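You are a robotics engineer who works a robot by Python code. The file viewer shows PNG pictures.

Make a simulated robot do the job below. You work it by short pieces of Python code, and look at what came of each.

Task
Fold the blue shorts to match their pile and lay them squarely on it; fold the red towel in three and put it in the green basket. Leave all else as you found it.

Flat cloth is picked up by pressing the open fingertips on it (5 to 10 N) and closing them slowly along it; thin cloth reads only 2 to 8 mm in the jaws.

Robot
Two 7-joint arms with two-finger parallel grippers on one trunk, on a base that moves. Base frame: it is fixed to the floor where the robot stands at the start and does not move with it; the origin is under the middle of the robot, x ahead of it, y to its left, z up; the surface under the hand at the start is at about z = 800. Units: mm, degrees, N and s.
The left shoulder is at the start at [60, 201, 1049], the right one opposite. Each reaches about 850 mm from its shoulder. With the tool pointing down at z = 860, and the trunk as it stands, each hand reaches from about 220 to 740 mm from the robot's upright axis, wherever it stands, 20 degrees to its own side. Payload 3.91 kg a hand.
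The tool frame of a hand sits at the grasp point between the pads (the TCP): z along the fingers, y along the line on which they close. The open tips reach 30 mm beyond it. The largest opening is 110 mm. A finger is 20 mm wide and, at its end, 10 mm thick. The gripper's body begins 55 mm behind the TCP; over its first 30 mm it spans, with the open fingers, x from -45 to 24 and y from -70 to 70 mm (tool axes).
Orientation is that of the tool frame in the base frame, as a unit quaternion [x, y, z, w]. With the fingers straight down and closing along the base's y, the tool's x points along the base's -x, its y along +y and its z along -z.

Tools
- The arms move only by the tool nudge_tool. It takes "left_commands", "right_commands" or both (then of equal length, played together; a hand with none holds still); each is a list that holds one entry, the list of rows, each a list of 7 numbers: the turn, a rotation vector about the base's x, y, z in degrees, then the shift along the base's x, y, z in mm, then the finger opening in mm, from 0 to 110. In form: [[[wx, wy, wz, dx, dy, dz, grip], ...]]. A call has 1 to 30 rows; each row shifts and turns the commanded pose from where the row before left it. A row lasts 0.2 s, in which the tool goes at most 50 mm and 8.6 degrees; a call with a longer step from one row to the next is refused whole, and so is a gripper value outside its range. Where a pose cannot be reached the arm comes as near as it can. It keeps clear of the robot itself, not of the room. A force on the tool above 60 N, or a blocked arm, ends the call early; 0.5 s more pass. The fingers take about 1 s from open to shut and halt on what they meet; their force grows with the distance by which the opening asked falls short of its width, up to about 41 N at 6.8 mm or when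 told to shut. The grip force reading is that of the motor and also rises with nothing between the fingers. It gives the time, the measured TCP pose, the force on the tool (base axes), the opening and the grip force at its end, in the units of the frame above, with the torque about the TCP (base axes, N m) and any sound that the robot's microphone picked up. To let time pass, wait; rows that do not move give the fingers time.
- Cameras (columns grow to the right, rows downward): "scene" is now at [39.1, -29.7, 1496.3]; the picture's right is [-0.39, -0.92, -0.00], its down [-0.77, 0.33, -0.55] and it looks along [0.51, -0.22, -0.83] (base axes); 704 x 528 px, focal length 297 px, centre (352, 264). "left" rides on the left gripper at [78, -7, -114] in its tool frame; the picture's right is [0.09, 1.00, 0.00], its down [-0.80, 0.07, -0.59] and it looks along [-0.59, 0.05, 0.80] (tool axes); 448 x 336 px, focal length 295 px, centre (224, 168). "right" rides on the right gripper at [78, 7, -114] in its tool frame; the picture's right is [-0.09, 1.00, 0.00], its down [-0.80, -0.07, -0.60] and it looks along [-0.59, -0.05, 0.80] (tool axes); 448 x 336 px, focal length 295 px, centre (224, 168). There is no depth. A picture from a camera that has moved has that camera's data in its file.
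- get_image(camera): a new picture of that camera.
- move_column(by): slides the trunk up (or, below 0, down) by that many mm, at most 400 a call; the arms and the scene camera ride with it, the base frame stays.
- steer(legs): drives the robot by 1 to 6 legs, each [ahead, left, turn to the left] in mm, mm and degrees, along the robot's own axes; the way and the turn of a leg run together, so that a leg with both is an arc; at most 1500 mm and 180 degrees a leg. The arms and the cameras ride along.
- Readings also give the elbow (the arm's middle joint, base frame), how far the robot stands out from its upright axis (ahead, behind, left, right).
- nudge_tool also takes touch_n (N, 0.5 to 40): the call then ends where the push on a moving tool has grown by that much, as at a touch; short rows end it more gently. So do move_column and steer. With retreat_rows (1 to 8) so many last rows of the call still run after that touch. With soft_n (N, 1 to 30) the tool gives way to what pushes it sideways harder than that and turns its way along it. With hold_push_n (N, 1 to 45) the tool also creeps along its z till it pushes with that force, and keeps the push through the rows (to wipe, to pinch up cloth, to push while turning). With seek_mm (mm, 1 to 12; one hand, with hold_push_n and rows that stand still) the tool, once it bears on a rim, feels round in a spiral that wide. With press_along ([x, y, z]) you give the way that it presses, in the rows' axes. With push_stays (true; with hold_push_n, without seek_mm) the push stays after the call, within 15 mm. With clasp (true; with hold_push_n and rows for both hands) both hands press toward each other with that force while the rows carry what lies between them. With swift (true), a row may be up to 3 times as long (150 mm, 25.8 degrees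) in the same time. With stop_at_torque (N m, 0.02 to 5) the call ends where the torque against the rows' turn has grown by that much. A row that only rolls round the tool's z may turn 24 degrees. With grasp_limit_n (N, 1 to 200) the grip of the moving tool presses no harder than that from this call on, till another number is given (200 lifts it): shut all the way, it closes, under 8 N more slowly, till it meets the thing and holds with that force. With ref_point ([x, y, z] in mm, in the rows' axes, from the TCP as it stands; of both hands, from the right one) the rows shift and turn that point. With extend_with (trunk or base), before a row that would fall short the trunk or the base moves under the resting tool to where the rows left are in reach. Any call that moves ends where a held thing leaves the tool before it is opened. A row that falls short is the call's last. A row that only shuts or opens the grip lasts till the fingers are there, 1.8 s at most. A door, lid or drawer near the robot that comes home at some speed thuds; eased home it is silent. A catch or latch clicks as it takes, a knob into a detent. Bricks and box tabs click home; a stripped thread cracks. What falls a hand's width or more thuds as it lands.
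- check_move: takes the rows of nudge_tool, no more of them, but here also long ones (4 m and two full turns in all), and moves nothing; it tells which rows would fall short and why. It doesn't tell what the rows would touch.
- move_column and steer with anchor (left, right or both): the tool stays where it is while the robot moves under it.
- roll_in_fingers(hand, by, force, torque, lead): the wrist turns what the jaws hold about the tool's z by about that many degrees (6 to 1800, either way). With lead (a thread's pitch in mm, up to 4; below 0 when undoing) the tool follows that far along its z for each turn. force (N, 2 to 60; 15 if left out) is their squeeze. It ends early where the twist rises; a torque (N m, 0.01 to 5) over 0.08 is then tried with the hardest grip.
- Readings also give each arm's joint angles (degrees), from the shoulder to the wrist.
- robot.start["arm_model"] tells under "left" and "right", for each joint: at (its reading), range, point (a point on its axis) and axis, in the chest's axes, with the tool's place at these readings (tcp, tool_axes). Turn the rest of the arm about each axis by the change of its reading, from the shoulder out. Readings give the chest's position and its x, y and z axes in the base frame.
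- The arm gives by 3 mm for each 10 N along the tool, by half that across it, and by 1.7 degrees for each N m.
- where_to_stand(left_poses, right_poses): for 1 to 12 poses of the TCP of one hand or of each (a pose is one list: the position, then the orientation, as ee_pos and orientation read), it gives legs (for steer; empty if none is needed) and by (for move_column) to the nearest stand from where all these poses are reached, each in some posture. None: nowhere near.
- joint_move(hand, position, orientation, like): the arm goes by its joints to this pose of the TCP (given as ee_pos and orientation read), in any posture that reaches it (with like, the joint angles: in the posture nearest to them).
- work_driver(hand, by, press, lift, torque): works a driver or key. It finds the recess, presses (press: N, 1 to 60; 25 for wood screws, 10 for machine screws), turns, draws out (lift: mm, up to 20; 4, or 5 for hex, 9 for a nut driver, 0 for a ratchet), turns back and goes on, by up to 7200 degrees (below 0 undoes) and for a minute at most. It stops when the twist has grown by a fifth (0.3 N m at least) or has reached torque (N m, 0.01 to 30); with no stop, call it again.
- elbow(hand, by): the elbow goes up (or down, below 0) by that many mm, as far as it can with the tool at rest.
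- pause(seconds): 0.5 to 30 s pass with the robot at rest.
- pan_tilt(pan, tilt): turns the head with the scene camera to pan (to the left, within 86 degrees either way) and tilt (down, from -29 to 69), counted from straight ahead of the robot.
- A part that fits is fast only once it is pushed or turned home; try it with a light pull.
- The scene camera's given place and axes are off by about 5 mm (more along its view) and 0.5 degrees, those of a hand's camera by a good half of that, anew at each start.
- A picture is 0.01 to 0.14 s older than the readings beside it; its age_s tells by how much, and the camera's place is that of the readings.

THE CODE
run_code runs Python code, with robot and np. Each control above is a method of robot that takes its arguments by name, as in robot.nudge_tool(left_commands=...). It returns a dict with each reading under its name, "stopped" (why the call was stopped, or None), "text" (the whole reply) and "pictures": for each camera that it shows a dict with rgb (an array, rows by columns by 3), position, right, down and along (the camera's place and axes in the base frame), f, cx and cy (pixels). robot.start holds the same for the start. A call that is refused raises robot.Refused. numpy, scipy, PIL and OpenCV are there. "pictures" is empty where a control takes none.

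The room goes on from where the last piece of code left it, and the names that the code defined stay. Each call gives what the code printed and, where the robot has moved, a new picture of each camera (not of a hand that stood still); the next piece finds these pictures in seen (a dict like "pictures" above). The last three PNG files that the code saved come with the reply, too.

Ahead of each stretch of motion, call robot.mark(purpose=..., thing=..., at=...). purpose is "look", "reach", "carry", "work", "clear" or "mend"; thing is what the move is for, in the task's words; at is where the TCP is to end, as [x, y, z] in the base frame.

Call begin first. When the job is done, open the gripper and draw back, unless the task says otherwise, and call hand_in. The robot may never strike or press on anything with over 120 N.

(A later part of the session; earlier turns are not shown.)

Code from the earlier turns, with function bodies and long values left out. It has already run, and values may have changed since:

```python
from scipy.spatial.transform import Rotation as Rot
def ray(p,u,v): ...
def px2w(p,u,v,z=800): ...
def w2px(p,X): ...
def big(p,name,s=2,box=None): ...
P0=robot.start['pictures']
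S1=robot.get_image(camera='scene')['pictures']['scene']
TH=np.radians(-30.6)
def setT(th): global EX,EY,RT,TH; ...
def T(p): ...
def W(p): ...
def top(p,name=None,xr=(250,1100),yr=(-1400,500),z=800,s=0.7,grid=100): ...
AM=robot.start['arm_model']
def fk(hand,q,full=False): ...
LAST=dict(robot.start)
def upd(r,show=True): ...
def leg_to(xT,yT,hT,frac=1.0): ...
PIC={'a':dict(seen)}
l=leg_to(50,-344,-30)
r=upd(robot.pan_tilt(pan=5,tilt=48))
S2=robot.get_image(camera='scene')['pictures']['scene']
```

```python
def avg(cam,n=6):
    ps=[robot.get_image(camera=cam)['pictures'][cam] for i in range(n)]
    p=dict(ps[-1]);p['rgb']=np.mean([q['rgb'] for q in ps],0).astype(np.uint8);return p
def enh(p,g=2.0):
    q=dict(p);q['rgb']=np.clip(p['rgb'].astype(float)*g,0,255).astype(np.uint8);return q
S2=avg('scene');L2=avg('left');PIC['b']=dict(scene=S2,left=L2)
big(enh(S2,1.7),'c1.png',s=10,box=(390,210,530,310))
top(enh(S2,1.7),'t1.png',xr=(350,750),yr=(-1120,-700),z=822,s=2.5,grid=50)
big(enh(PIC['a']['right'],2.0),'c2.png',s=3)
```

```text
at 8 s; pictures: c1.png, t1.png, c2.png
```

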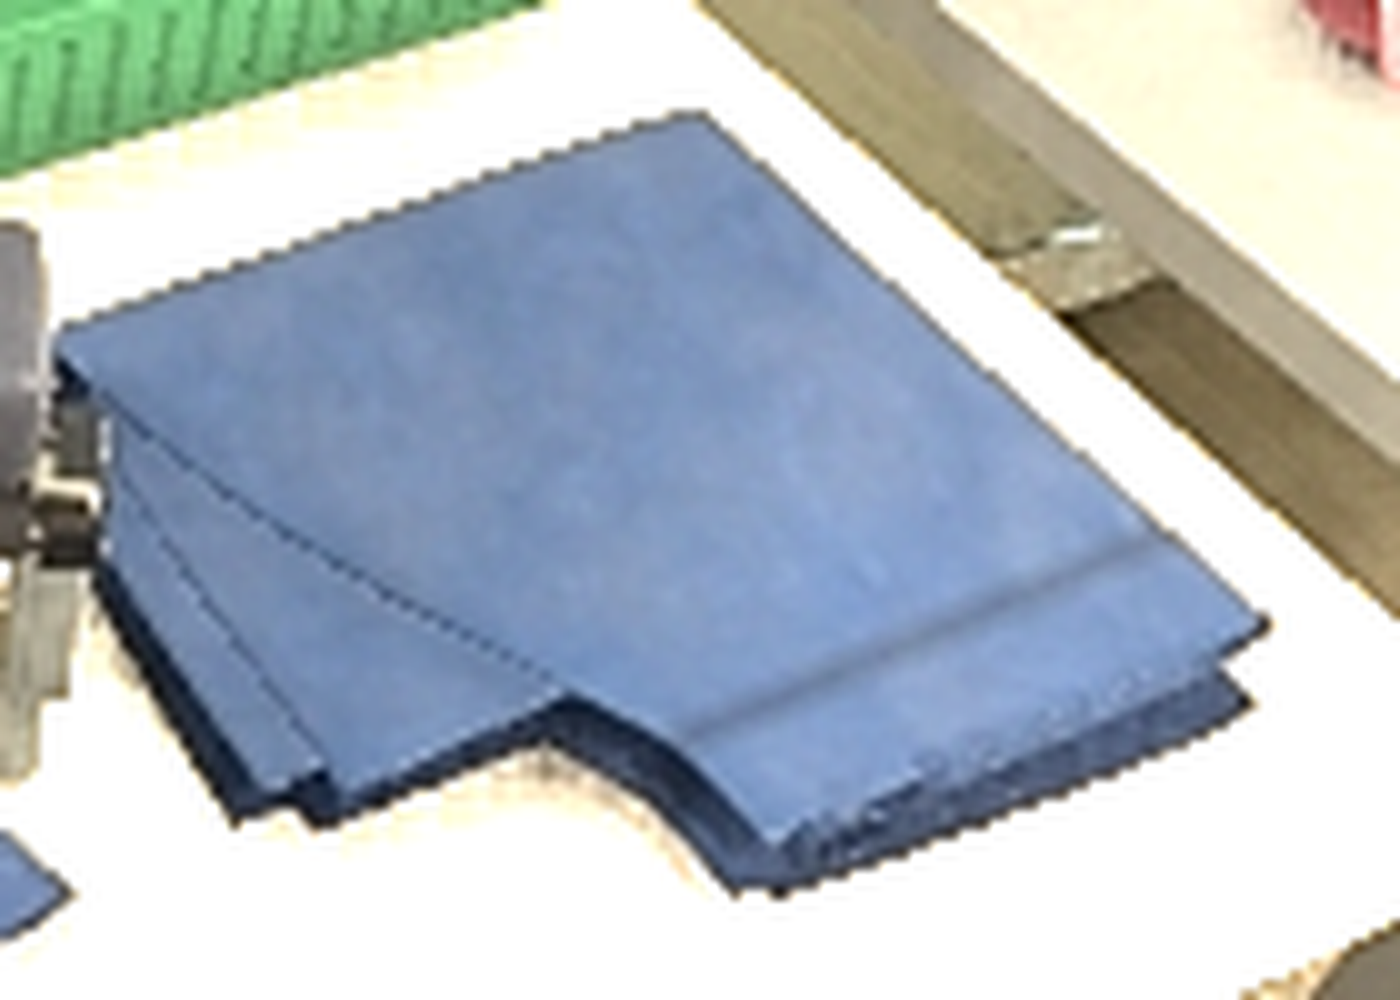

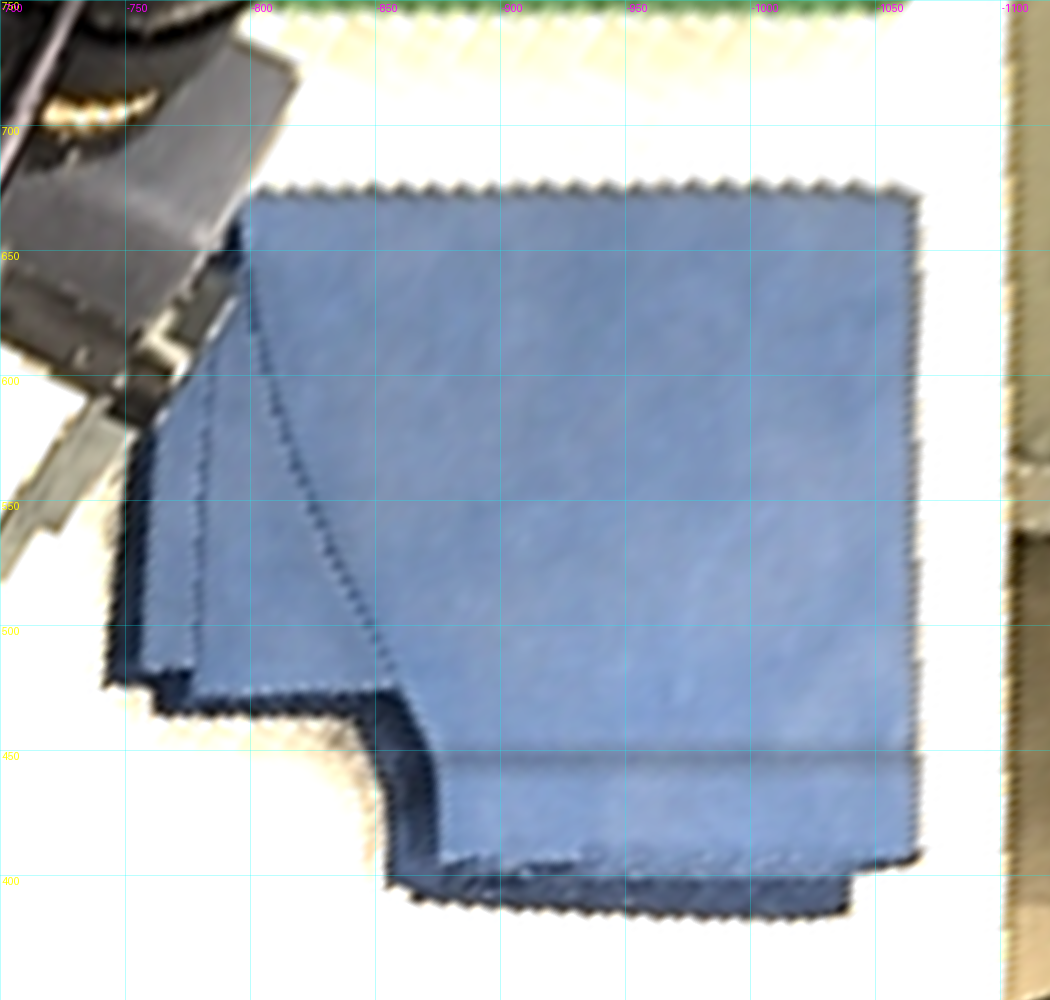

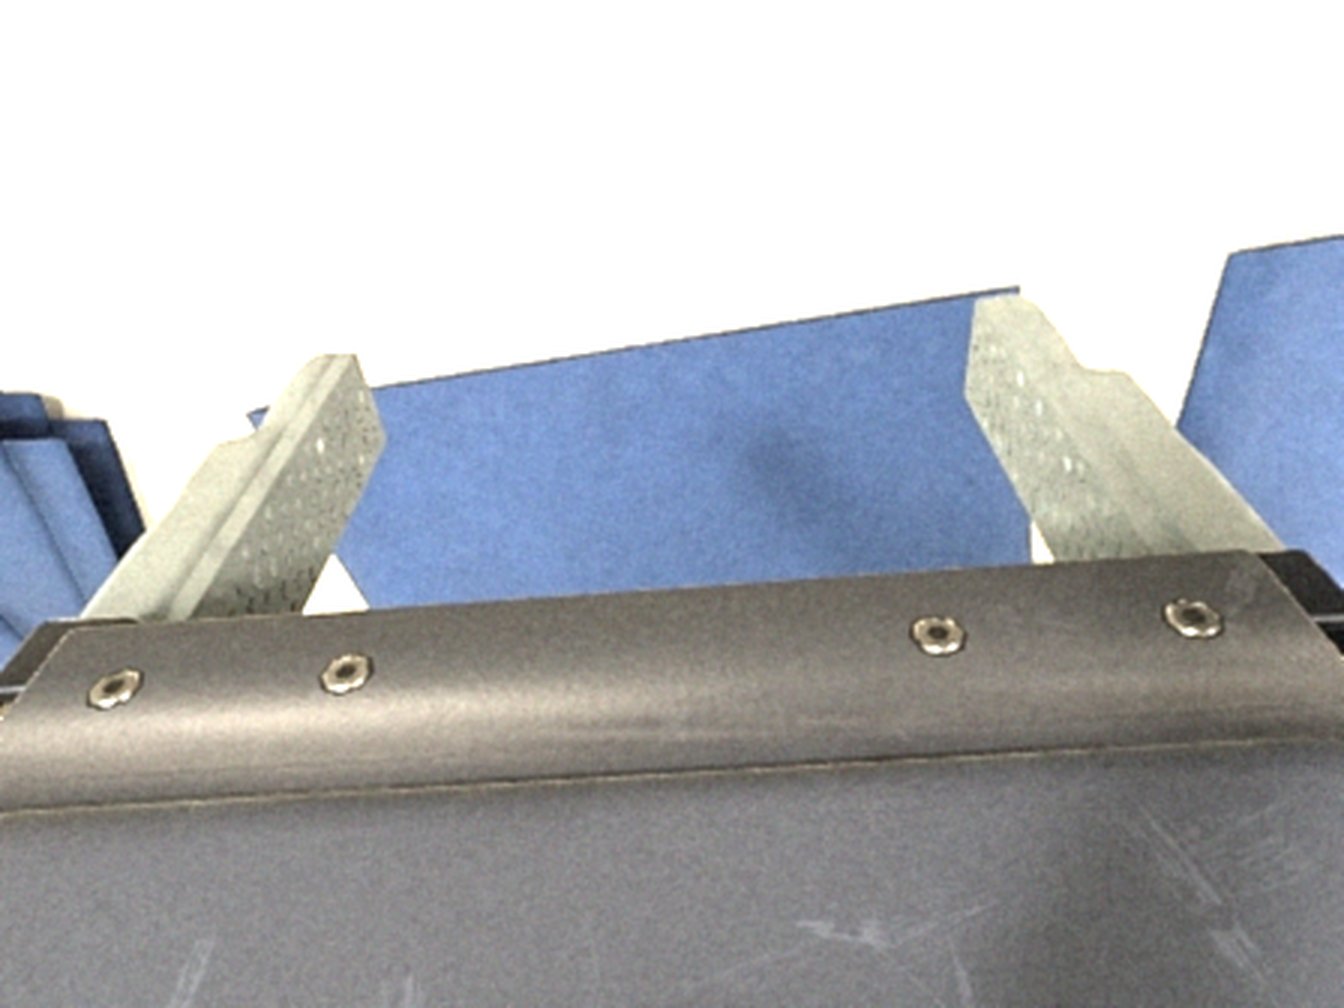

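```python
from scipy.spatial.transform import Slerp
from scipy.interpolate import CubicSpline, PchipInterpolator
R0=np.diag([-1.,1,-1])
def ori(psi,tilt=0,roll=0):
    return Rot.from_euler('z',psi,degrees=True).as_matrix()@Rot.from_euler('x',roll,degrees=True).as_matrix()@Rot.from_euler('y',-tilt,degrees=True).as_matrix()@R0
def rot(axis,deg):
    a=np.array(axis,float);return Rot.from_rotvec(a/np.linalg.norm(a)*np.radians(deg)).as_matrix()
def cur(h):
    return T(LAST[h+'_ee_pos']),RT.T@Rot.from_quat(LAST[h+'_orientation']).as_matrix()
def sample(h,wps,n,ease=True,knots=None,start=None):
    p0,O0=start or cur(h);g0=LAST[h+'_width'] if h not in GRIP else GRIP[h]
    P=np.array([p0]+[w[0] for w in wps],float);O=Rot.from_matrix([O0]+[w[1] for w in wps]);G=[g0]+[w[2] for w in wps]
    if knots is None:
        d=np.maximum(np.linalg.norm(np.diff(P,axis=0),axis=1),np.degrees((O[1:]*O[:-1].inv()).magnitude())*5)+1e-3
        knots=np.r_[0,np.cumsum(d)]/d.sum()
    u=np.arange(1,n+1)/n
    if ease:
        v=np.minimum(1,np.minimum(np.arange(n)+0.8,np.arange(n)[::-1]+0.6)/max(1,min(3,n/4)));u=np.cumsum(v)/v.sum()
    u=np.clip(u,0,1)
    Pi=PchipInterpolator(knots,P)(u) if len(P)>2 else P[0]+u[:,None]*(P[1]-P[0])
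    return [(Pi[i],Slerp(knots,O)(u[i]).as_matrix(),float(np.interp(u[i],knots,G))) for i in range(n)]
GRIP={'left':110.,'right':110.}
def rows(h,poses,start=None):
    p,O=start or cur(h);out=[]
    for (q,Q,g) in poses:
        w=RT@Rot.from_matrix(Q@O.T).as_rotvec(degrees=True);d=RT@(np.array(q)-p)
        out.append([round(float(x),3) for x in list(w)+list(d)+[g]]);p,O=np.array(q),Q
    return out
def lim(rs):
    a=np.array(rs);return round(np.linalg.norm(a[:,3:6],axis=1).max(),1),round(np.linalg.norm(a[:,:3],axis=1).max(),1)
def cmds(L=None,R=None):
    k={}
    if L is not None:k['left_commands']=[L]
    if R is not None:k['right_commands']=[R]
    return k
def chk(L=None,R=None):
    for x in (L,R):
        if x is not None: print('max step',lim(x),len(x))
    print(robot.check_move(**cmds(L,R))['text'])
def go(L=None,R=None,show=True,**kw):
    r=upd(robot.nudge_tool(**cmds(L,R),**kw),show)
    if L is not None:GRIP['left']=L[-1][6]
    if R is not None:GRIP['right']=R[-1][6]
    ex=[l for l in r['text'].split('\n') if not any(l.startswith(s) for s in ('clock','left_','right_','trunk','robot x','stands','chest','head pan'))]
    if show: print('  ',ex)
    return r
# fingertip geometry from the right camera
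pc=P0['right'];Pt=np.array(robot.start['right_ee_pos']);Ot=Rot.from_quat(robot.start['right_orientation']).as_matrix()
for uv,y in [((119,117),-55),((128,146),-55),((326,100),55),((322,130),55)]:
    o=Ot.T@(pc['position']-Pt);d=Ot.T@ray(pc,*uv);print(uv,o+d*(y-o[1])/d[1])
def tipoff(O,x=7.0): return O@np.array([x,0,30.])
OF=ori(-30,36);ON=ori(55,30)
GF=np.array([902,-487,803.]);GN=np.array([516,-656,803.])
PF=GF-tipoff(OF);PN=GN-tipoff(ON);print(PF,PN)
n=16
Lp=sample('left',[(PF+[-110,0,110],ori(-30,25),70),(PF+[-8,4,30],OF,56)],n)
Rp=sample('right',[(PN+[-110,-70,120],ori(35,18),70),(PN+[0,0,30],ON,56)],n)
Lr=rows('left',Lp);Rr=rows('right',Rp)
chk(Lr+[[0,0,0]+list(W([8,-4,-32]))+[56]],Rr+[[0,0,0,0,0,-32,56]])
```

```text
(119, 117) [ 11.9 -55.   28.7]
(128, 146) [ -5.9 -55.   27.9]
(326, 100) [10.4 55.  31.7]
(322, 130) [-7.8 55.  32.3]
[ 891.6 -481.   831.4] [ 510.9 -663.3  832.5]
max step (np.float64(38.7), np.float64(3.1)) 17
max step (np.float64(38.4), np.float64(7.4)) 17
every row is in reach
at 8 s; pictures: scene
```

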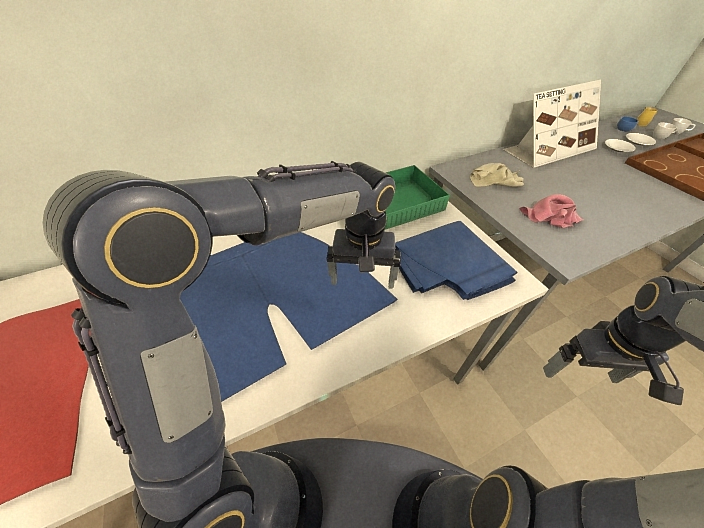

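```python
def tipoff(O,x=9.0): return O@np.array([x,0,30.])
robot.mark(purpose='reach',thing='blue shorts',at=list(W(PF)))
r=go(Lr,Rr)
```

```text
t 12.1 stopped None base [-140.9, -319.1, -60.8] T [  41.2 -346.4]
  left T [ 882.8 -476.3  861.7] F [-0.  -0.6  0.2] w 55.9 gf 0.1 q [9.6, 70.9, -1.8, 36.0, -14.7, 34.8, -6.8]
  right T [ 509.9 -662.3  864. ] F [-0.  -0.1 -0.6] w 55.1 gf 0.1 q [9.3, 57.4, 25.6, 81.1, -17.4, 42.1, -68.3]
   ["left joints allow a turn about the tool's z of: [180.0, -200.0]", "right joints allow a turn about the tool's z of: [290.0, -130.0]"]
at 12 s; pictures: scene, right, left
```

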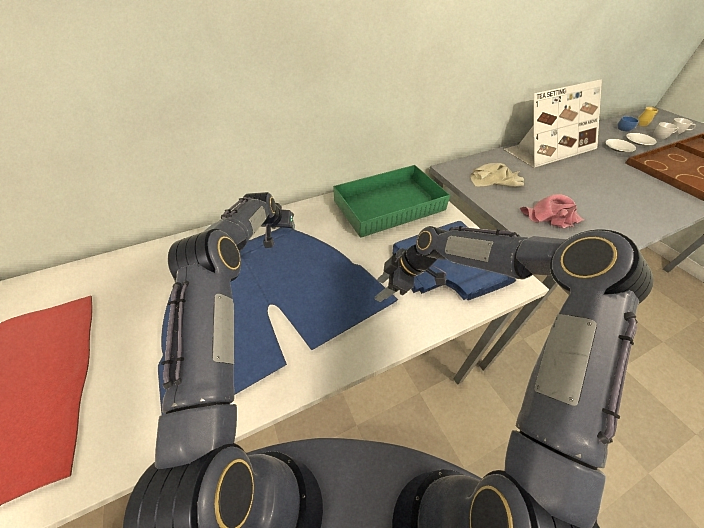

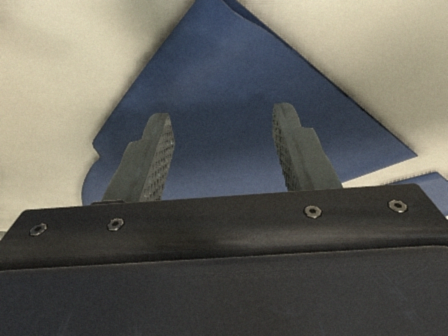

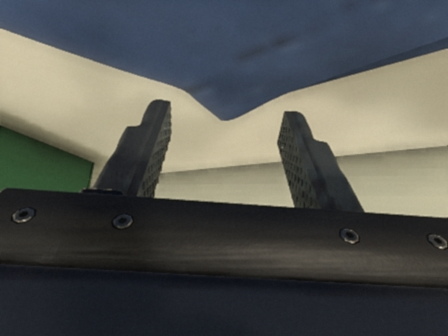

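```python
def gam(p,g=0.55):
    q=dict(p);q['rgb']=(255*(p['rgb']/255.)**g).astype(np.uint8);return q
Rr_=avg('right');Ll_=avg('left');S3=avg('scene');PIC['c']=dict(scene=S3,left=Ll_,right=Rr_)
big(gam(Rr_),'c1.png',s=3,box=(0,0,448,220))
top(gam(Rr_),'t1.png',xr=(440,640),yr=(-740,-540),z=803,s=4,grid=20)
top(gam(Ll_),'t2.png',xr=(820,1020),yr=(-590,-390),z=803,s=4,grid=20)
```

```text
at 12 s; pictures: c1.png, t1.png, t2.png
```

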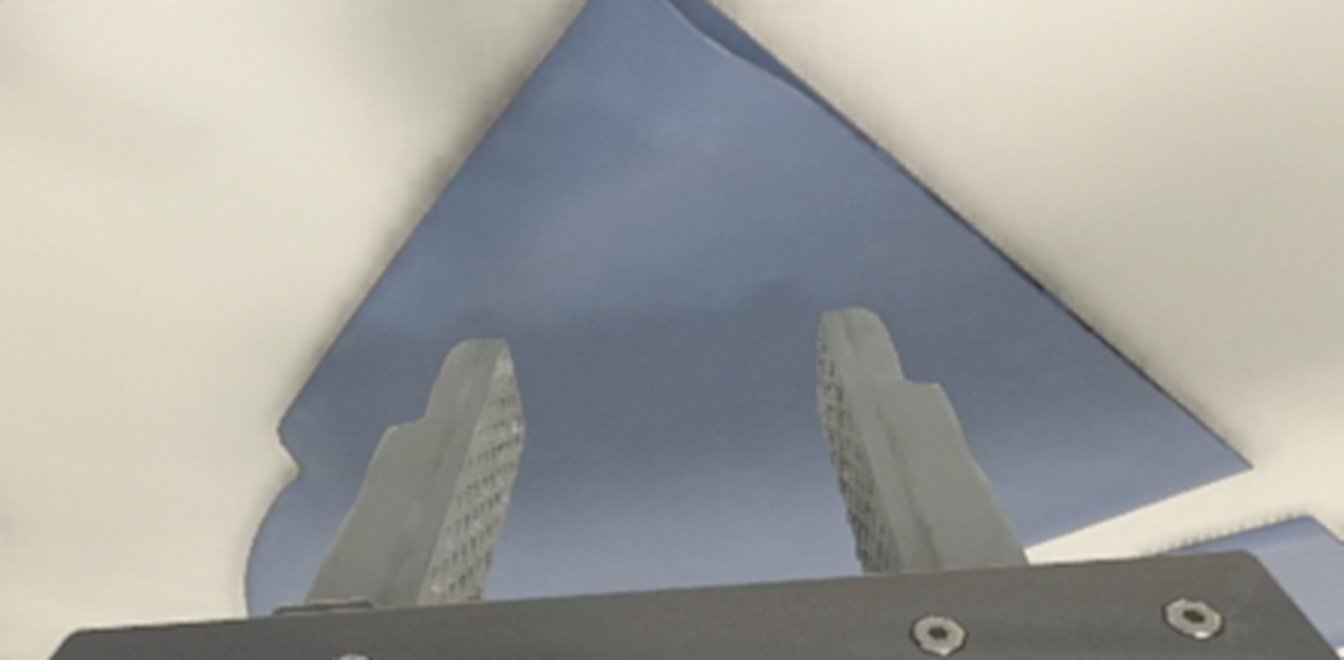

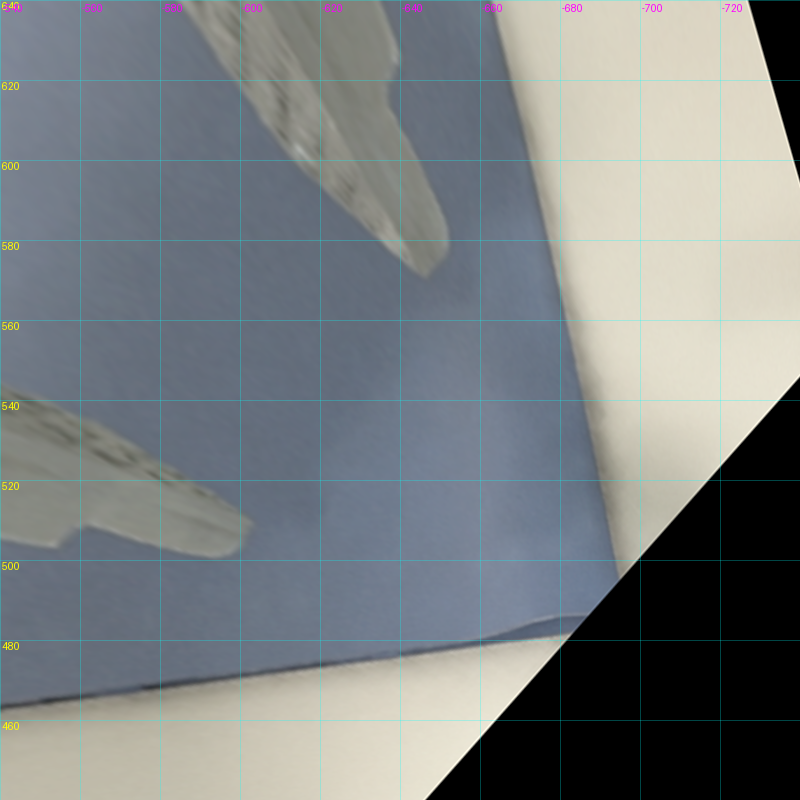

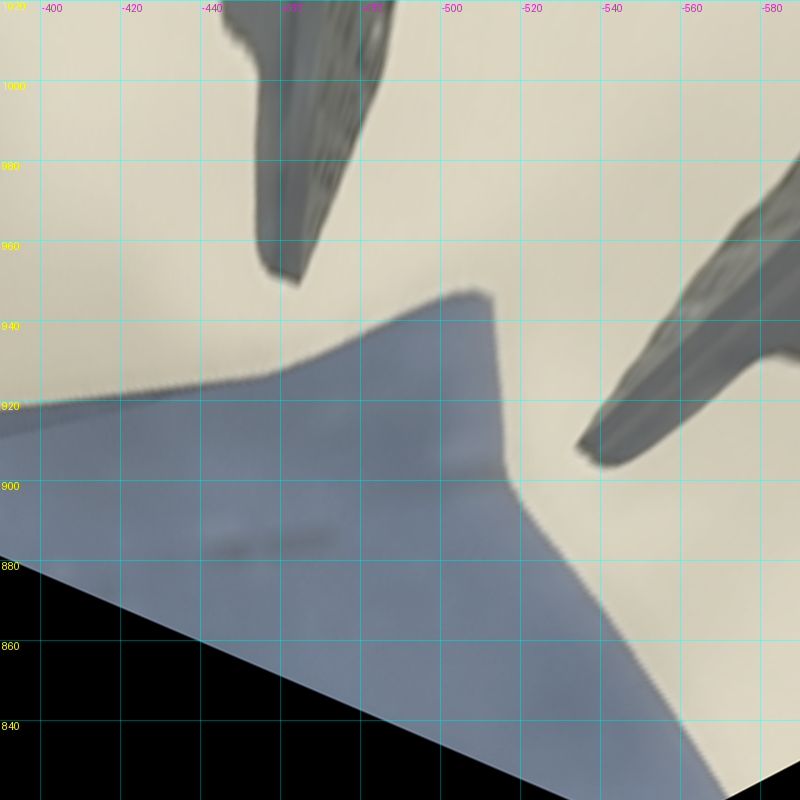

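```python
GF=np.array([900,-486,803.]);PF=GF-tipoff(OF);PN=GN-tipoff(ON)
Lr=rows('left',sample('left',[(PF+[0,0,7],OF,56)],3));Rr=rows('right',sample('right',[(PN+[0,0,7],ON,56)],3))
r=go(Lr,Rr)
Z=lambda g,n=1:[[0,0,0,0,0,0,g] for i in range(n)]
r=go(Z(56,4),Z(56,4),hold_push_n=7,press_along=[0,0,-1])
for h in ('left','right'):
    p,O=cur(h);print(h,p+tipoff(O))
```

```text
t 13.5 stopped None base [-140.9, -319.0, -60.8] T [  41.1 -346.3]
  left T [ 891.4 -481.1  839.5] F [-0.  -0.4 -0.1] w 55.9 gf 0.1 q [10.0, 75.5, -2.0, 30.7, -14.8, 34.6, -6.8]
  right T [ 512.2 -661.5  839.8] F [ 0.1 -0.2 -0.6] w 55.1 gf 0.1 q [9.6, 60.3, 24.8, 80.4, -18.2, 40.0, -69.2]
   ["left joints allow a turn about the tool's z of: [170.0, -190.0]", "right joints allow a turn about the tool's z of: [290.0, -130.0]"]
t 14.6 stopped None base [-140.9, -319.0, -60.8] T [  41.1 -346.3]
  left T [ 891.5 -481.   832.5] F [-1.4 -0.5  5.9] w 55.9 gf 0.1 q [10.3, 76.5, -2.0, 30.2, -14.8, 33.8, -7.0]
  right T [ 512.1 -661.3  833. ] F [-0.6 -0.1  7.5] w 55.1 gf 0.0 q [9.9, 61.3, 24.7, 80.1, -18.3, 39.3, -69.5]
   ["left joints allow a turn about the tool's z of: [170.0, -190.0]", "right joints allow a turn about the tool's z of: [290.0, -130.0]"]
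left [ 900.8 -486.1  803.1]
right [ 516.4 -655.3  802.6]
at 15 s; pictures: scene, right, left
```

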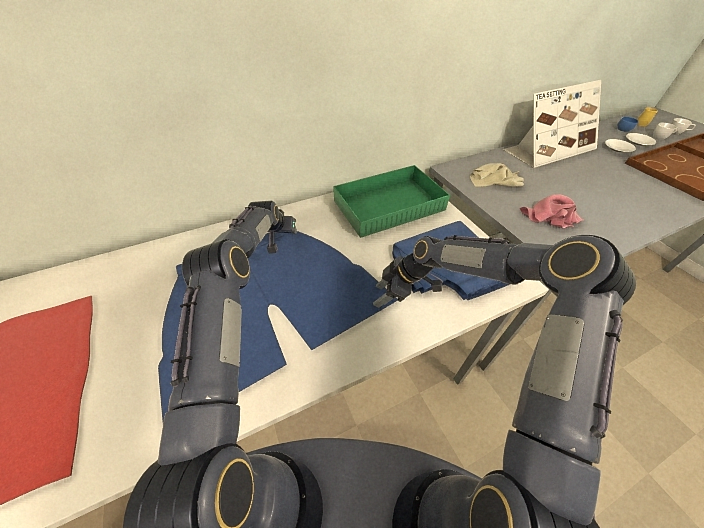

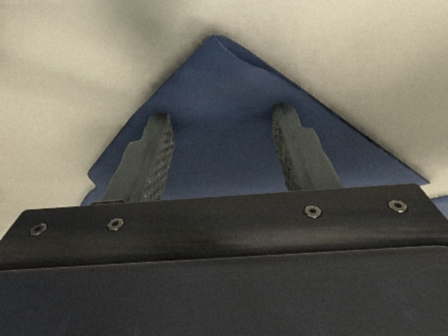

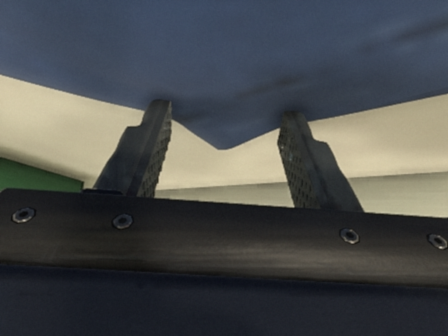

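```python
def closing(g0,step=7):
    gs=list(np.arange(g0-step,6,-step))+[0,0]
    return [[0,0,0,0,0,0,float(g)] for g in gs]
robot.mark(purpose='work',thing='blue shorts',at=list(W(PF)))
c=closing(56);print([x[6] for x in c])
r=go(c,c,hold_push_n=7,press_along=[0,0,-1])
```

```text
[49.0, 42.0, 35.0, 28.0, 21.0, 14.0, 7.0, 0.0, 0.0]
t 23.9 stopped None base [-140.9, -319.0, -60.8] T [  41.1 -346.3]
  left T [ 891.2 -481.5  832.7] F [-1.  -0.8  6.4] w 4.1 gf 41.0 q [10.3, 76.4, -1.9, 30.4, -14.7, 33.7, -7.2]
  right T [ 513.4 -661.4  833.2] F [1.3 0.6 7.6] w 2.9 gf 40.7 q [9.7, 61.4, 24.7, 79.7, -18.3, 39.8, -69.7]
   ["left joints allow a turn about the tool's z of: [170.0, -190.0]", "right joints allow a turn about the tool's z of: [290.0, -130.0]"]
at 24 s; pictures: scene, right, left
```

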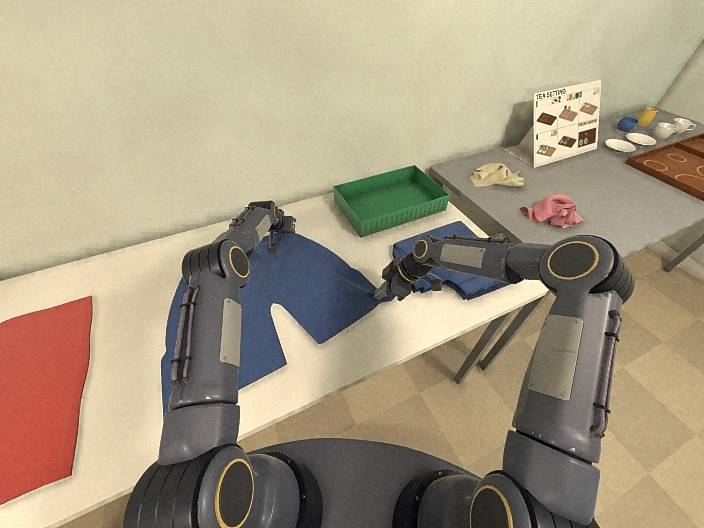

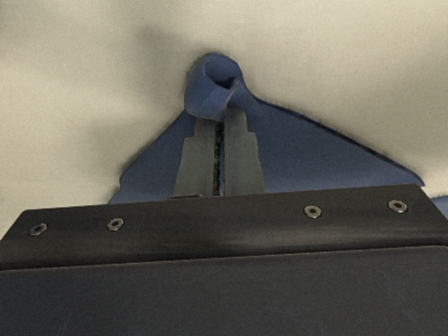

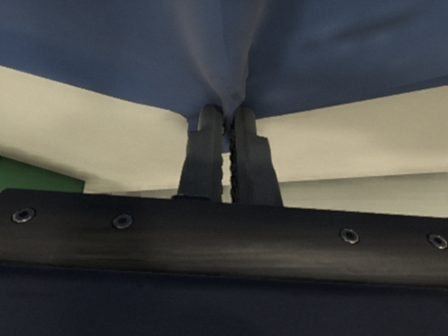

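```python
A0=np.array([442,-385,803.]);U=np.array([0.992,0.128,0]);U/=np.linalg.norm(U);V=np.array([-U[1],U[0],0]);ZZ=np.array([0,0,1.])
F1={}
for h in ('left','right'):
    p,O=cur(h);g=p+tipoff(O);F1[h]=dict(O=O,a=(g-A0)@U,r=-(g-A0)@V);print(h,F1[h]['a'],F1[h]['r'])
BETA={'left':40,'right':65}
def arcpose(h,phi,k=0.95,beta=None):
    f=F1[h];ph=np.radians(phi);r=f['r']*(1-(1-k)*min(1,phi/30))
    g=A0+U*f['a']-V*r*np.cos(ph)+ZZ*r*np.sin(ph)
    b=BETA[h]*phi/170 if beta is None else beta
    O=rot(U,-b)@f['O']
    return (g-tipoff(O),O,0.)
print(rot(U,-90)@ZZ)
phis=np.r_[2,6,np.linspace(11,66,11),70,72]
Lp=[arcpose('left',p,0.93) for p in phis];Rp=[arcpose('right',p) for p in phis]
Lr=rows('left',Lp);Rr=rows('right',Rp);print(Lp[-1][0],Rp[-1][0]);
for x in (Lr,Rr):print(lim(x))
t=robot.check_move(**cmds(Lr,Rr))['text'];print(t)
if 'every row' in t:
    robot.mark(purpose='work',thing='blue shorts',at=list(W(Lp[-1][0])))
    r=go(Lr,Rr)
```

```text
left 441.76872196550397 159.57537115266933
right 40.35578811984028 277.8264429172412
[-0.1  1.  -0. ]
[ 875.6 -360.5  970.4] [ 486.4 -452.2 1083.5]
(np.float64(15.0), np.float64(1.3))
(np.float64(26.7), np.float64(2.1))
every row is in reach
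t 27.3 stopped None base [-140.9, -319.1, -60.8] T [  41.2 -346.4]
  left T [ 875.6 -359.1  965.7] F [-2.  -1.1 -0.3] w 4.1 gf 40.5 q [30.9, 50.2, 19.8, 57.3, -3.2, 29.0, -26.1]
  right T [ 486.1 -451.8 1079.6] F [ 1.8  0.6 -1. ] w 2.7 gf 40.8 q [-40.5, 38.3, 13.6, 83.2, -34.2, 60.7, -24.8]
   ["left joints allow a turn about the tool's z of: [170.0, -230.0]", "right joints allow a turn about the tool's z of: [260.0, -160.0]"]
at 27 s; pictures: scene, right, left
```

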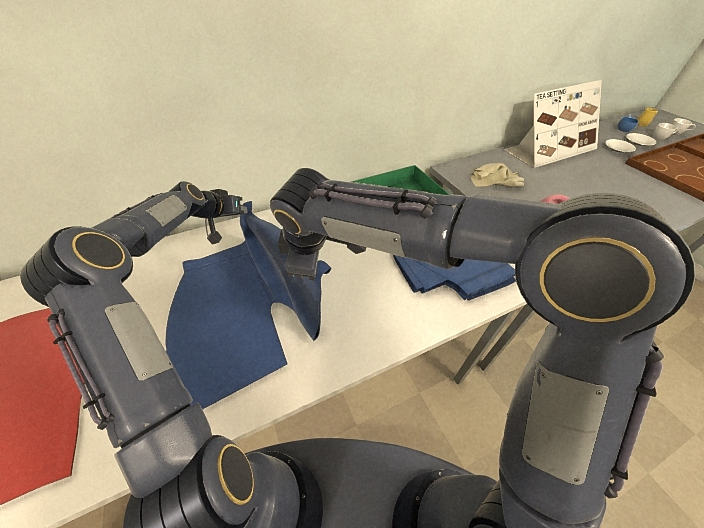

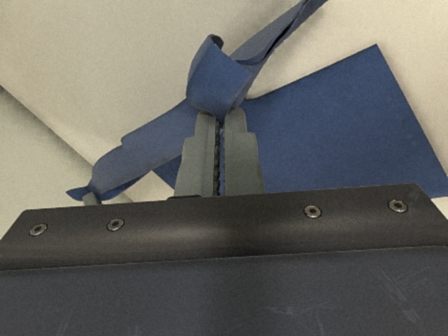

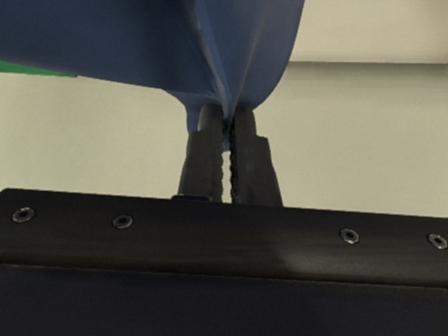

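```python
S4=avg('scene');big(gam(S4,0.7),'c1.png',s=5,box=(150,170,400,420));top(S4,'t1.png',xr=(300,1050),yr=(-800,100),s=1.2)
print(LAST['left_elbow'],T(LAST['left_elbow']),T(LAST['right_elbow']))
def chest(xT,yT,hT,z=1048.7):
    return np.array([xT,yT,z]),rot([0,0,1],hT)
def shoulder(h,st):
    c,Rc=chest(*st);return c+Rc@np.array(AM[h]['point'][1])
def wrist(p,O): return np.array(p)-205*O[:,2]
for y in (-346,-200,-100,0,100):
    st=(45,y,-30)
    print(y,shoulder('left',st),[int(np.linalg.norm(wrist(*arcpose('left',p)[:2])-shoulder('left',st))) for p in (72,90,110,130,150,170)],
      [int(np.linalg.norm(wrist(*arcpose('right',p)[:2])-shoulder('right',st))) for p in (72,90,110,130,150,170)])
for p in (72,90,110,130,150,170): print(p,wrist(*arcpose('left',p)[:2]),wrist(*arcpose('right',p)[:2]))
```

```text
[349.0, -371.0, 1207.0] [ 489.3 -141.7 1207. ] [ 150.7 -598.6 1345. ]
-346 [ 196.8 -200.1 1048.8] [572, 562, 555, 556, 565, 580] [488, 513, 551, 593, 636, 674]
-200 [ 196.8  -54.1 1048.8] [604, 580, 558, 544, 541, 550] [479, 473, 479, 497, 525, 557]
-100 [ 196.8   45.9 1048.8] [645, 613, 581, 557, 547, 551] [498, 471, 451, 447, 460, 485]
0 [ 196.8  145.9 1048.8] [697, 659, 619, 588, 571, 570] [536, 489, 444, 416, 409, 425]
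100 [ 196.8  245.9 1048.8] [759, 716, 671, 633, 610, 605] [588, 526, 460, 407, 379, 382]
72 [ 763.4 -256.7 1109.2] [ 415.7 -447.1 1275.9]
90 [ 755.9 -198.7 1106.4] [ 401.9 -340.  1284.4]
110 [ 747.7 -135.4 1084.9] [ 386.7 -222.2 1259.9]
130 [ 740.5  -79.4 1045.2] [ 373.  -116.6 1201.8]
150 [734.9 -36.1 990.8] [ 362.3  -33.1 1115.8]
170 [731.5  -9.8 926.4] [ 355.3   20.7 1010.7]
at 29 s; pictures: c1.png, t1.png
```

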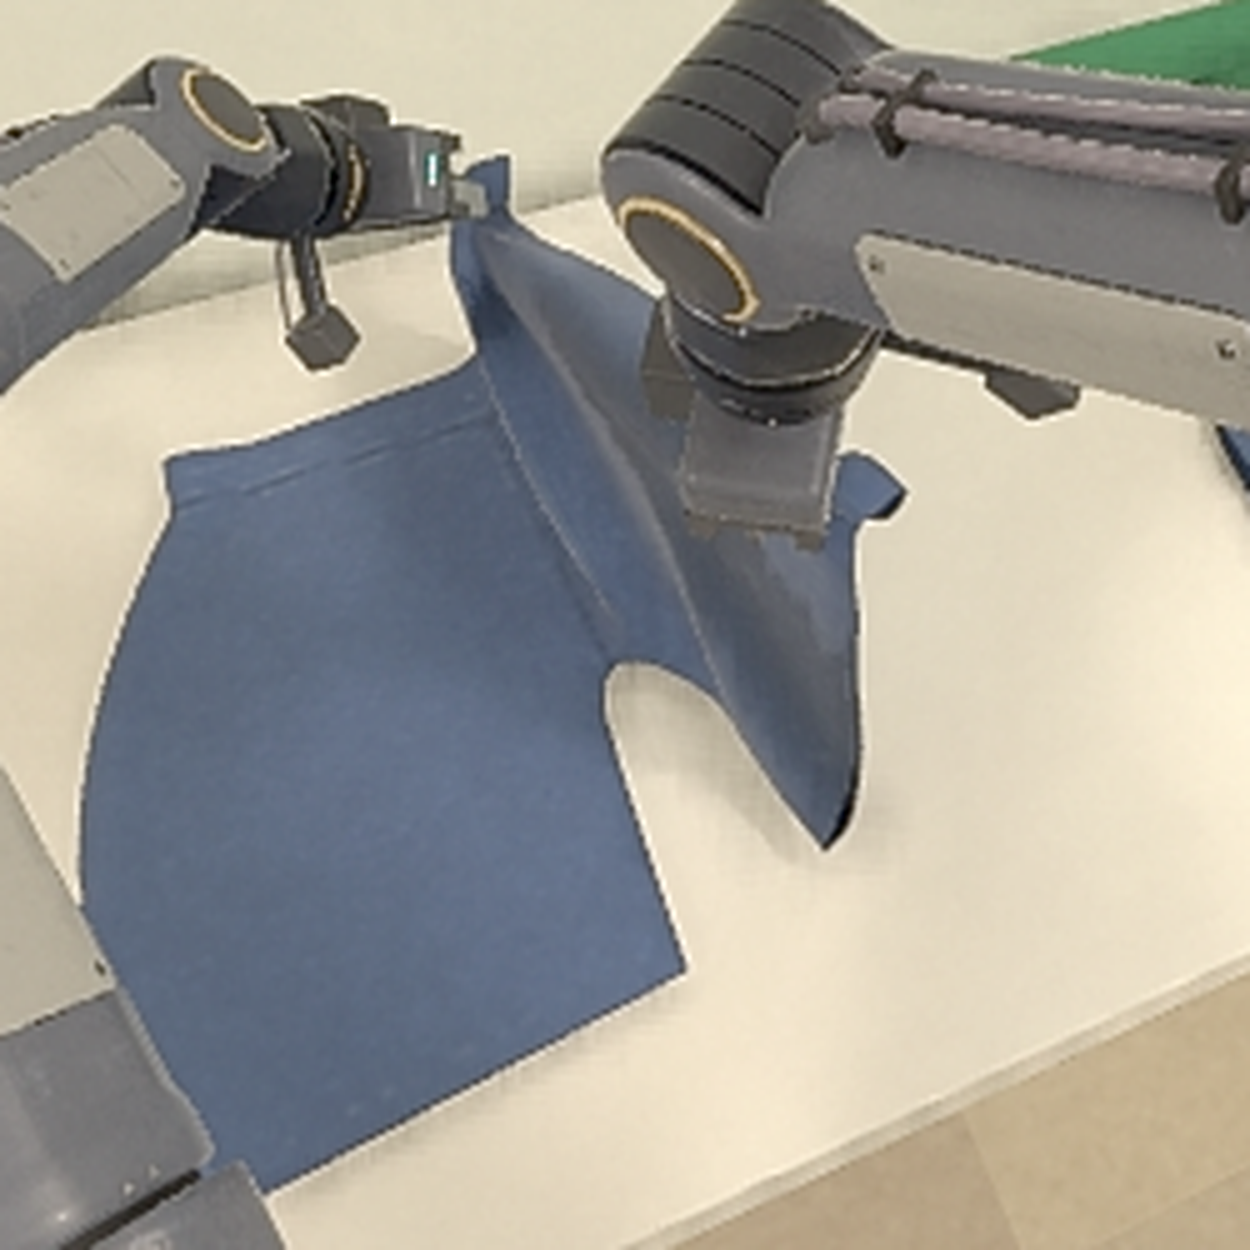

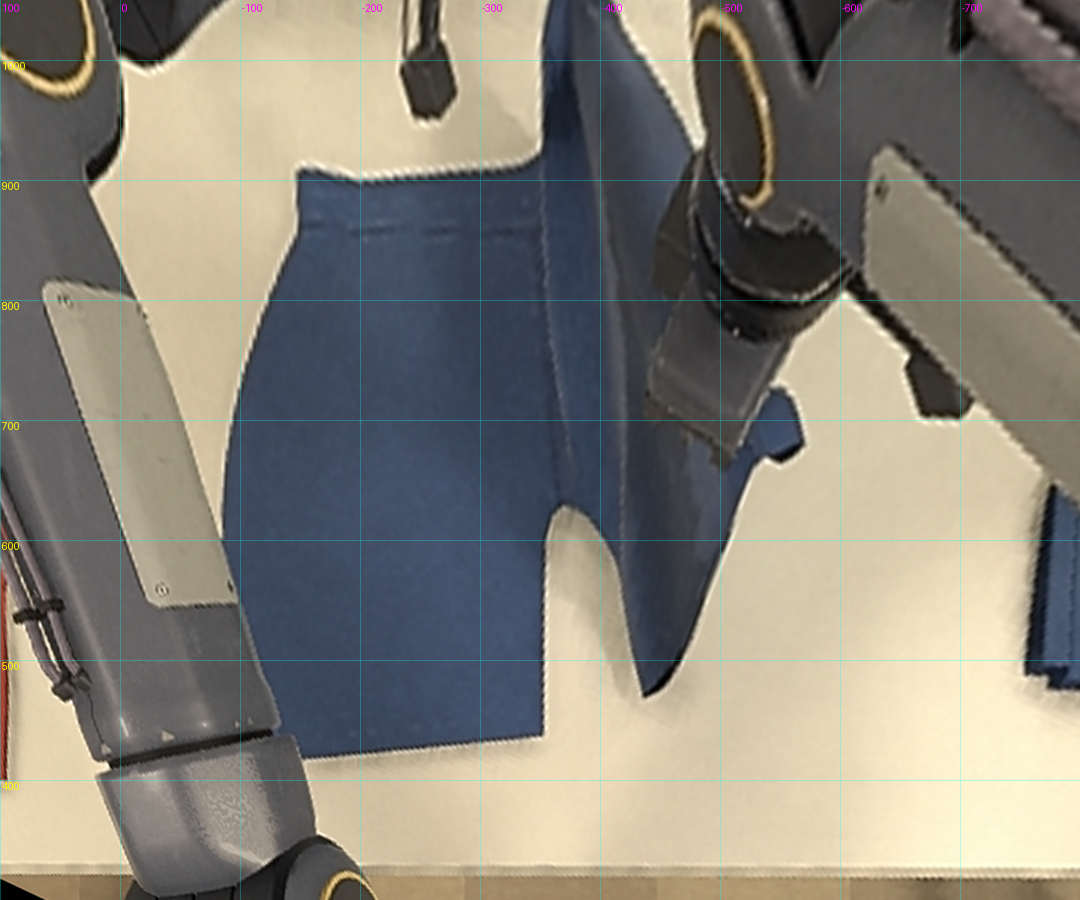

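```python
Uo=U.copy()
A0=np.array([441,-386,803.]);U=np.array([np.cos(np.radians(5.1)),np.sin(np.radians(5.1)),0]);V=np.array([-U[1],U[0],0])
F1['left']['a']-=5
Lp=sample('left',[arcpose('left',90,0.88),arcpose('left',110,0.88)],6);Rp=sample('right',[arcpose('right',84,0.96),arcpose('right',95,0.96)],6)
Lr=rows('left',Lp);Rr=rows('right',Rp);print(Lp[-1][0],Rp[-1][0],lim(Lr),lim(Rr))
t=robot.check_move(**cmds(Lr,Rr))['text'];print(t)
if 'every row' in t:
    robot.mark(purpose='work',thing='blue shorts',at=list(W(Lp[-1][0])))
    r=go(Lr,Rr)
    l=leg_to(45,-5,-30.2);l[2]=0;print(l)
    r=upd(robot.steer(legs=[l],anchor='both'));print(r['text'])
```

```text
[ 861.3 -281.9  958.8] [ 473.2 -346.2 1096.6] (np.float64(16.7), np.float64(2.6)) (np.float64(22.6), np.float64(1.8))
every row is in reach
t 30.7 stopped None base [-140.9, -319.1, -60.8] T [  41.2 -346.4]
  left T [ 860.6 -281.5  958.7] F [-2.1 -0.8  0. ] w 4.1 gf 41.1 q [50.6, 49.7, 36.7, 64.2, 5.0, 28.6, -41.3]
  right T [ 473.4 -345.8 1096.4] F [ 1.6  0.5 -0.8] w 2.7 gf 41.3 q [-56.9, 47.4, 12.1, 71.5, -38.8, 73.6, -14.7]
   ["left joints allow a turn about the tool's z of: [160.0, -240.0]", "right joints allow a turn about the tool's z of: [210.0, -170.0]"]
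[-168.40254306308097, 296.98526150707784, 0]
t 38.2 stopped None base [38.3, -23.9, -60.7] T [45.1 -1.1]
  left T [ 858.6 -279.4  958.8] F [-2.1 -0.4  0.4] w 4.1 gf 40.7 q [1.8, 70.3, 4.0, 34.5, 0.6, 23.6, -4.5]
  right T [ 470.8 -343.6 1096.4] F [ 1.5  0.6 -1.2] w 2.7 gf 40.8 q [-19.9, 26.9, 7.9, 85.4, -34.7, 59.3, -53.2]
clock: 38.2
left_ee_pos: [596.8, -677.6, 958.8]
left_orientation: [0.394, 0.794, -0.365, 0.284]
left_wrist_force: [-2.0, 0.7, 0.4]
left_moment: [0.04, -0.01, -0.03]
left_width: 4.1
left_grip_force: 40.7
left_joint angles: [1.8, 70.3, 4.0, 34.5, 0.6, 23.6, -4.5]
left_elbow: [440.0, -232.0, 1152.0]
right_ee_pos: [230.3, -535.4, 1096.4]
right_orientation: [-0.261, 0.946, -0.186, 0.058]
right_wrist_force: [1.6, -0.3, -1.2]
right_moment: [0.02, -0.09, 0.02]
right_width: 2.7
right_grip_force: 40.8
right_joint angles: [-19.9, 26.9, 7.9, 85.4, -34.7, 59.3, -53.2]
right_elbow: [-86.0, -327.0, 1350.0]
trunk travel left (down, up): [-493.0, 97.0]
robot x, y, heading: [38.3, -23.9, -60.7]
stands out: [870.0, 290.0, 320.0, 330.0]
chest position: [39.3, -27.0, 1048.7]
chest axes: [[0.4886, -0.8725, -0.0029], [0.8725, 0.4886, -0.0001], [0.0015, -0.0025, 1.0]]
head pan, tilt: [5.0, 48.0]
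at 38 s; pictures: scene, right, left
```

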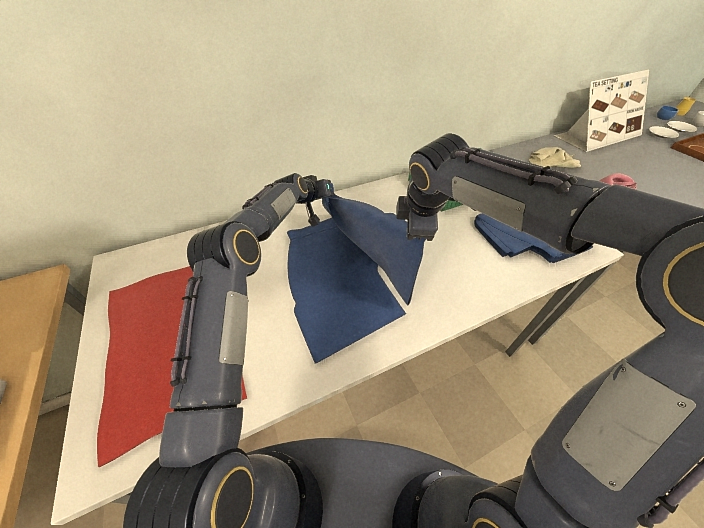

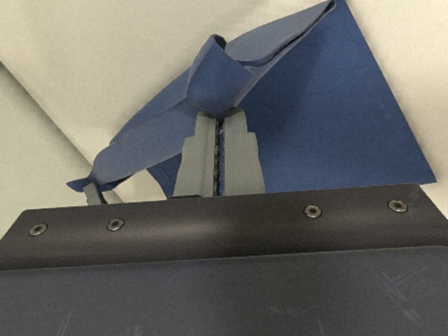

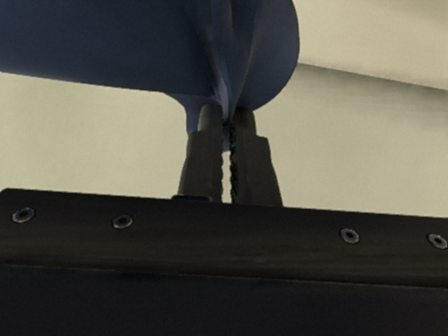

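```python
S5=avg('scene');top(S5,'t1.png',xr=(300,1050),yr=(-700,100),s=1.3,z=803,grid=50)
def lowest(p,O,g=0):
    cam=p+O@np.array([78,0,-114.]);body=[p+O@np.array([x,y,-55.]) for x in (-45,24) for y in (-70,70)]
    tips=[p+O@np.array([x,y,30.]) for x in (-10,10) for y in (-g/2-10,g/2+10)]
    return dict(cam=round(cam[2]),body=round(min(b[2] for b in body)),tips=round(min(b[2] for b in tips)))
for phi in (130,150,160,170):
    print(phi,[ (arcpose(h,phi)[0],lowest(*arcpose(h,phi)[:2],30)) for h in ('left','right')])
```

```text
130 [(array([ 856.8, -230.8,  941.4]), {'cam': 942, 'body': 923, 'tips': 908}), (array([ 459.7, -194.3, 1029.2]), {'cam': 1140, 'body': 1034, 'tips': 990})]
150 [(array([ 853.6, -195.3,  899.3]), {'cam': 893, 'body': 873, 'tips': 866}), (array([ 454.2, -132.6,  956.1]), {'cam': 1069, 'body': 949, 'tips': 916})]
160 [(array([ 852.5, -183.4,  874.5]), {'cam': 864, 'body': 845, 'tips': 842}), (array([ 452.3, -111.9,  912.9]), {'cam': 1025, 'body': 900, 'tips': 873})]
170 [(array([ 851.9, -175.8,  848. ]), {'cam': 834, 'body': 815, 'tips': 815}), (array([451.1, -98.8, 866.8]), {'cam': 979, 'body': 848, 'tips': 827})]
at 39 s; pictures: t1.png
```

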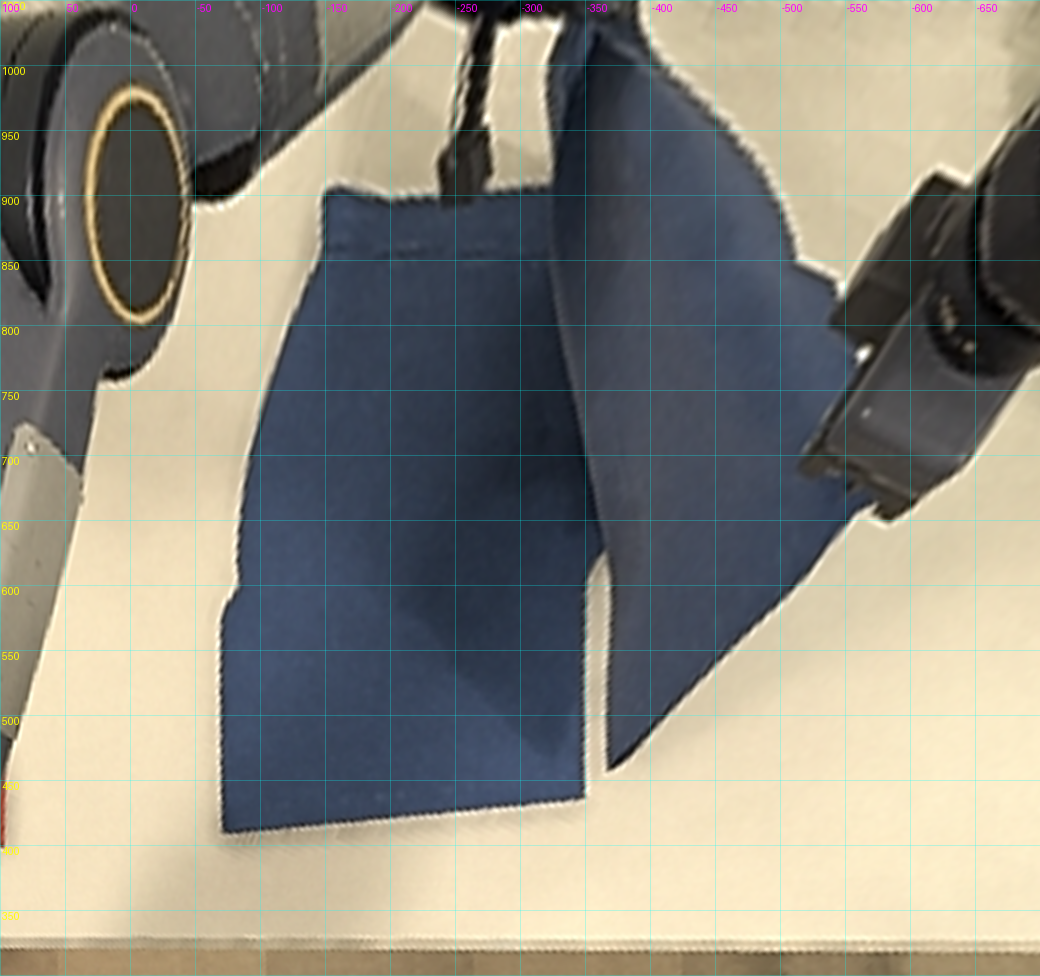

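```python
BETA['left']=33
Lp=sample('left',[arcpose('left',p,0.9) for p in (122,135,150)],9);Rp=sample('right',[arcpose('right',p,0.97) for p in (113,132,153)],9)
for i in range(9):
    print(np.linalg.norm(Lp[i][0]+tipoff(Lp[i][1])-Rp[i][0]-tipoff(Rp[i][1])),end=' ')
Lp=sample('left',[arcpose('left',p,0.9) for p in (122,135,150)],11);Rp=sample('right',[arcpose('right',p,0.97) for p in (105,115,125,135,145,153)],11)
Lr=rows('left',Lp);Rr=rows('right',Rp);print(Lp[-1][0],Rp[-1][0],lim(Lr),lim(Rr))
t=robot.check_move(**cmds(Lr,Rr))['text'];print(t)
if 'every row' in t:
    robot.mark(purpose='work',thing='blue shorts',at=list(W(Lp[-1][0])))
    r=go(Lr,Rr)
    S5=avg('scene');big(gam(S5,0.7),'c1.png',s=5,box=(220,170,470,400))
```

```text
418.472104499461 417.8303141605645 417.58100599966826 417.0187352562475 416.268694964924 415.9949025170251 415.87245820591124 415.9624236127596 416.045088922637 [ 854.4 -204.5  897.6] [ 453.1 -120.7  946. ] (np.float64(11.6), np.float64(1.0)) (np.float64(32.6), np.float64(2.6))
every row is in reach
t 41.9 stopped None base [38.2, -24.0, -60.7] T [45.1 -1.2]
  left T [ 854.3 -203.7  897.8] F [-1.6  0.2 -0.2] w 4.1 gf 41.1 q [17.9, 67.0, 20.5, 52.6, 1.1, 10.9, -21.1]
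  right T [ 452.9 -119.9  945.8] F [-0.1  0.2  0.6] w 2.7 gf 41.0 q [-56.5, 52.7, 0.3, 97.9, -62.0, 59.2, 2.6]
   ["left joints allow a turn about the tool's z of: [200.0, -230.0]", "right joints allow a turn about the tool's z of: [210.0, -180.0]"]
at 42 s; pictures: scene, right, left, c1.png
```

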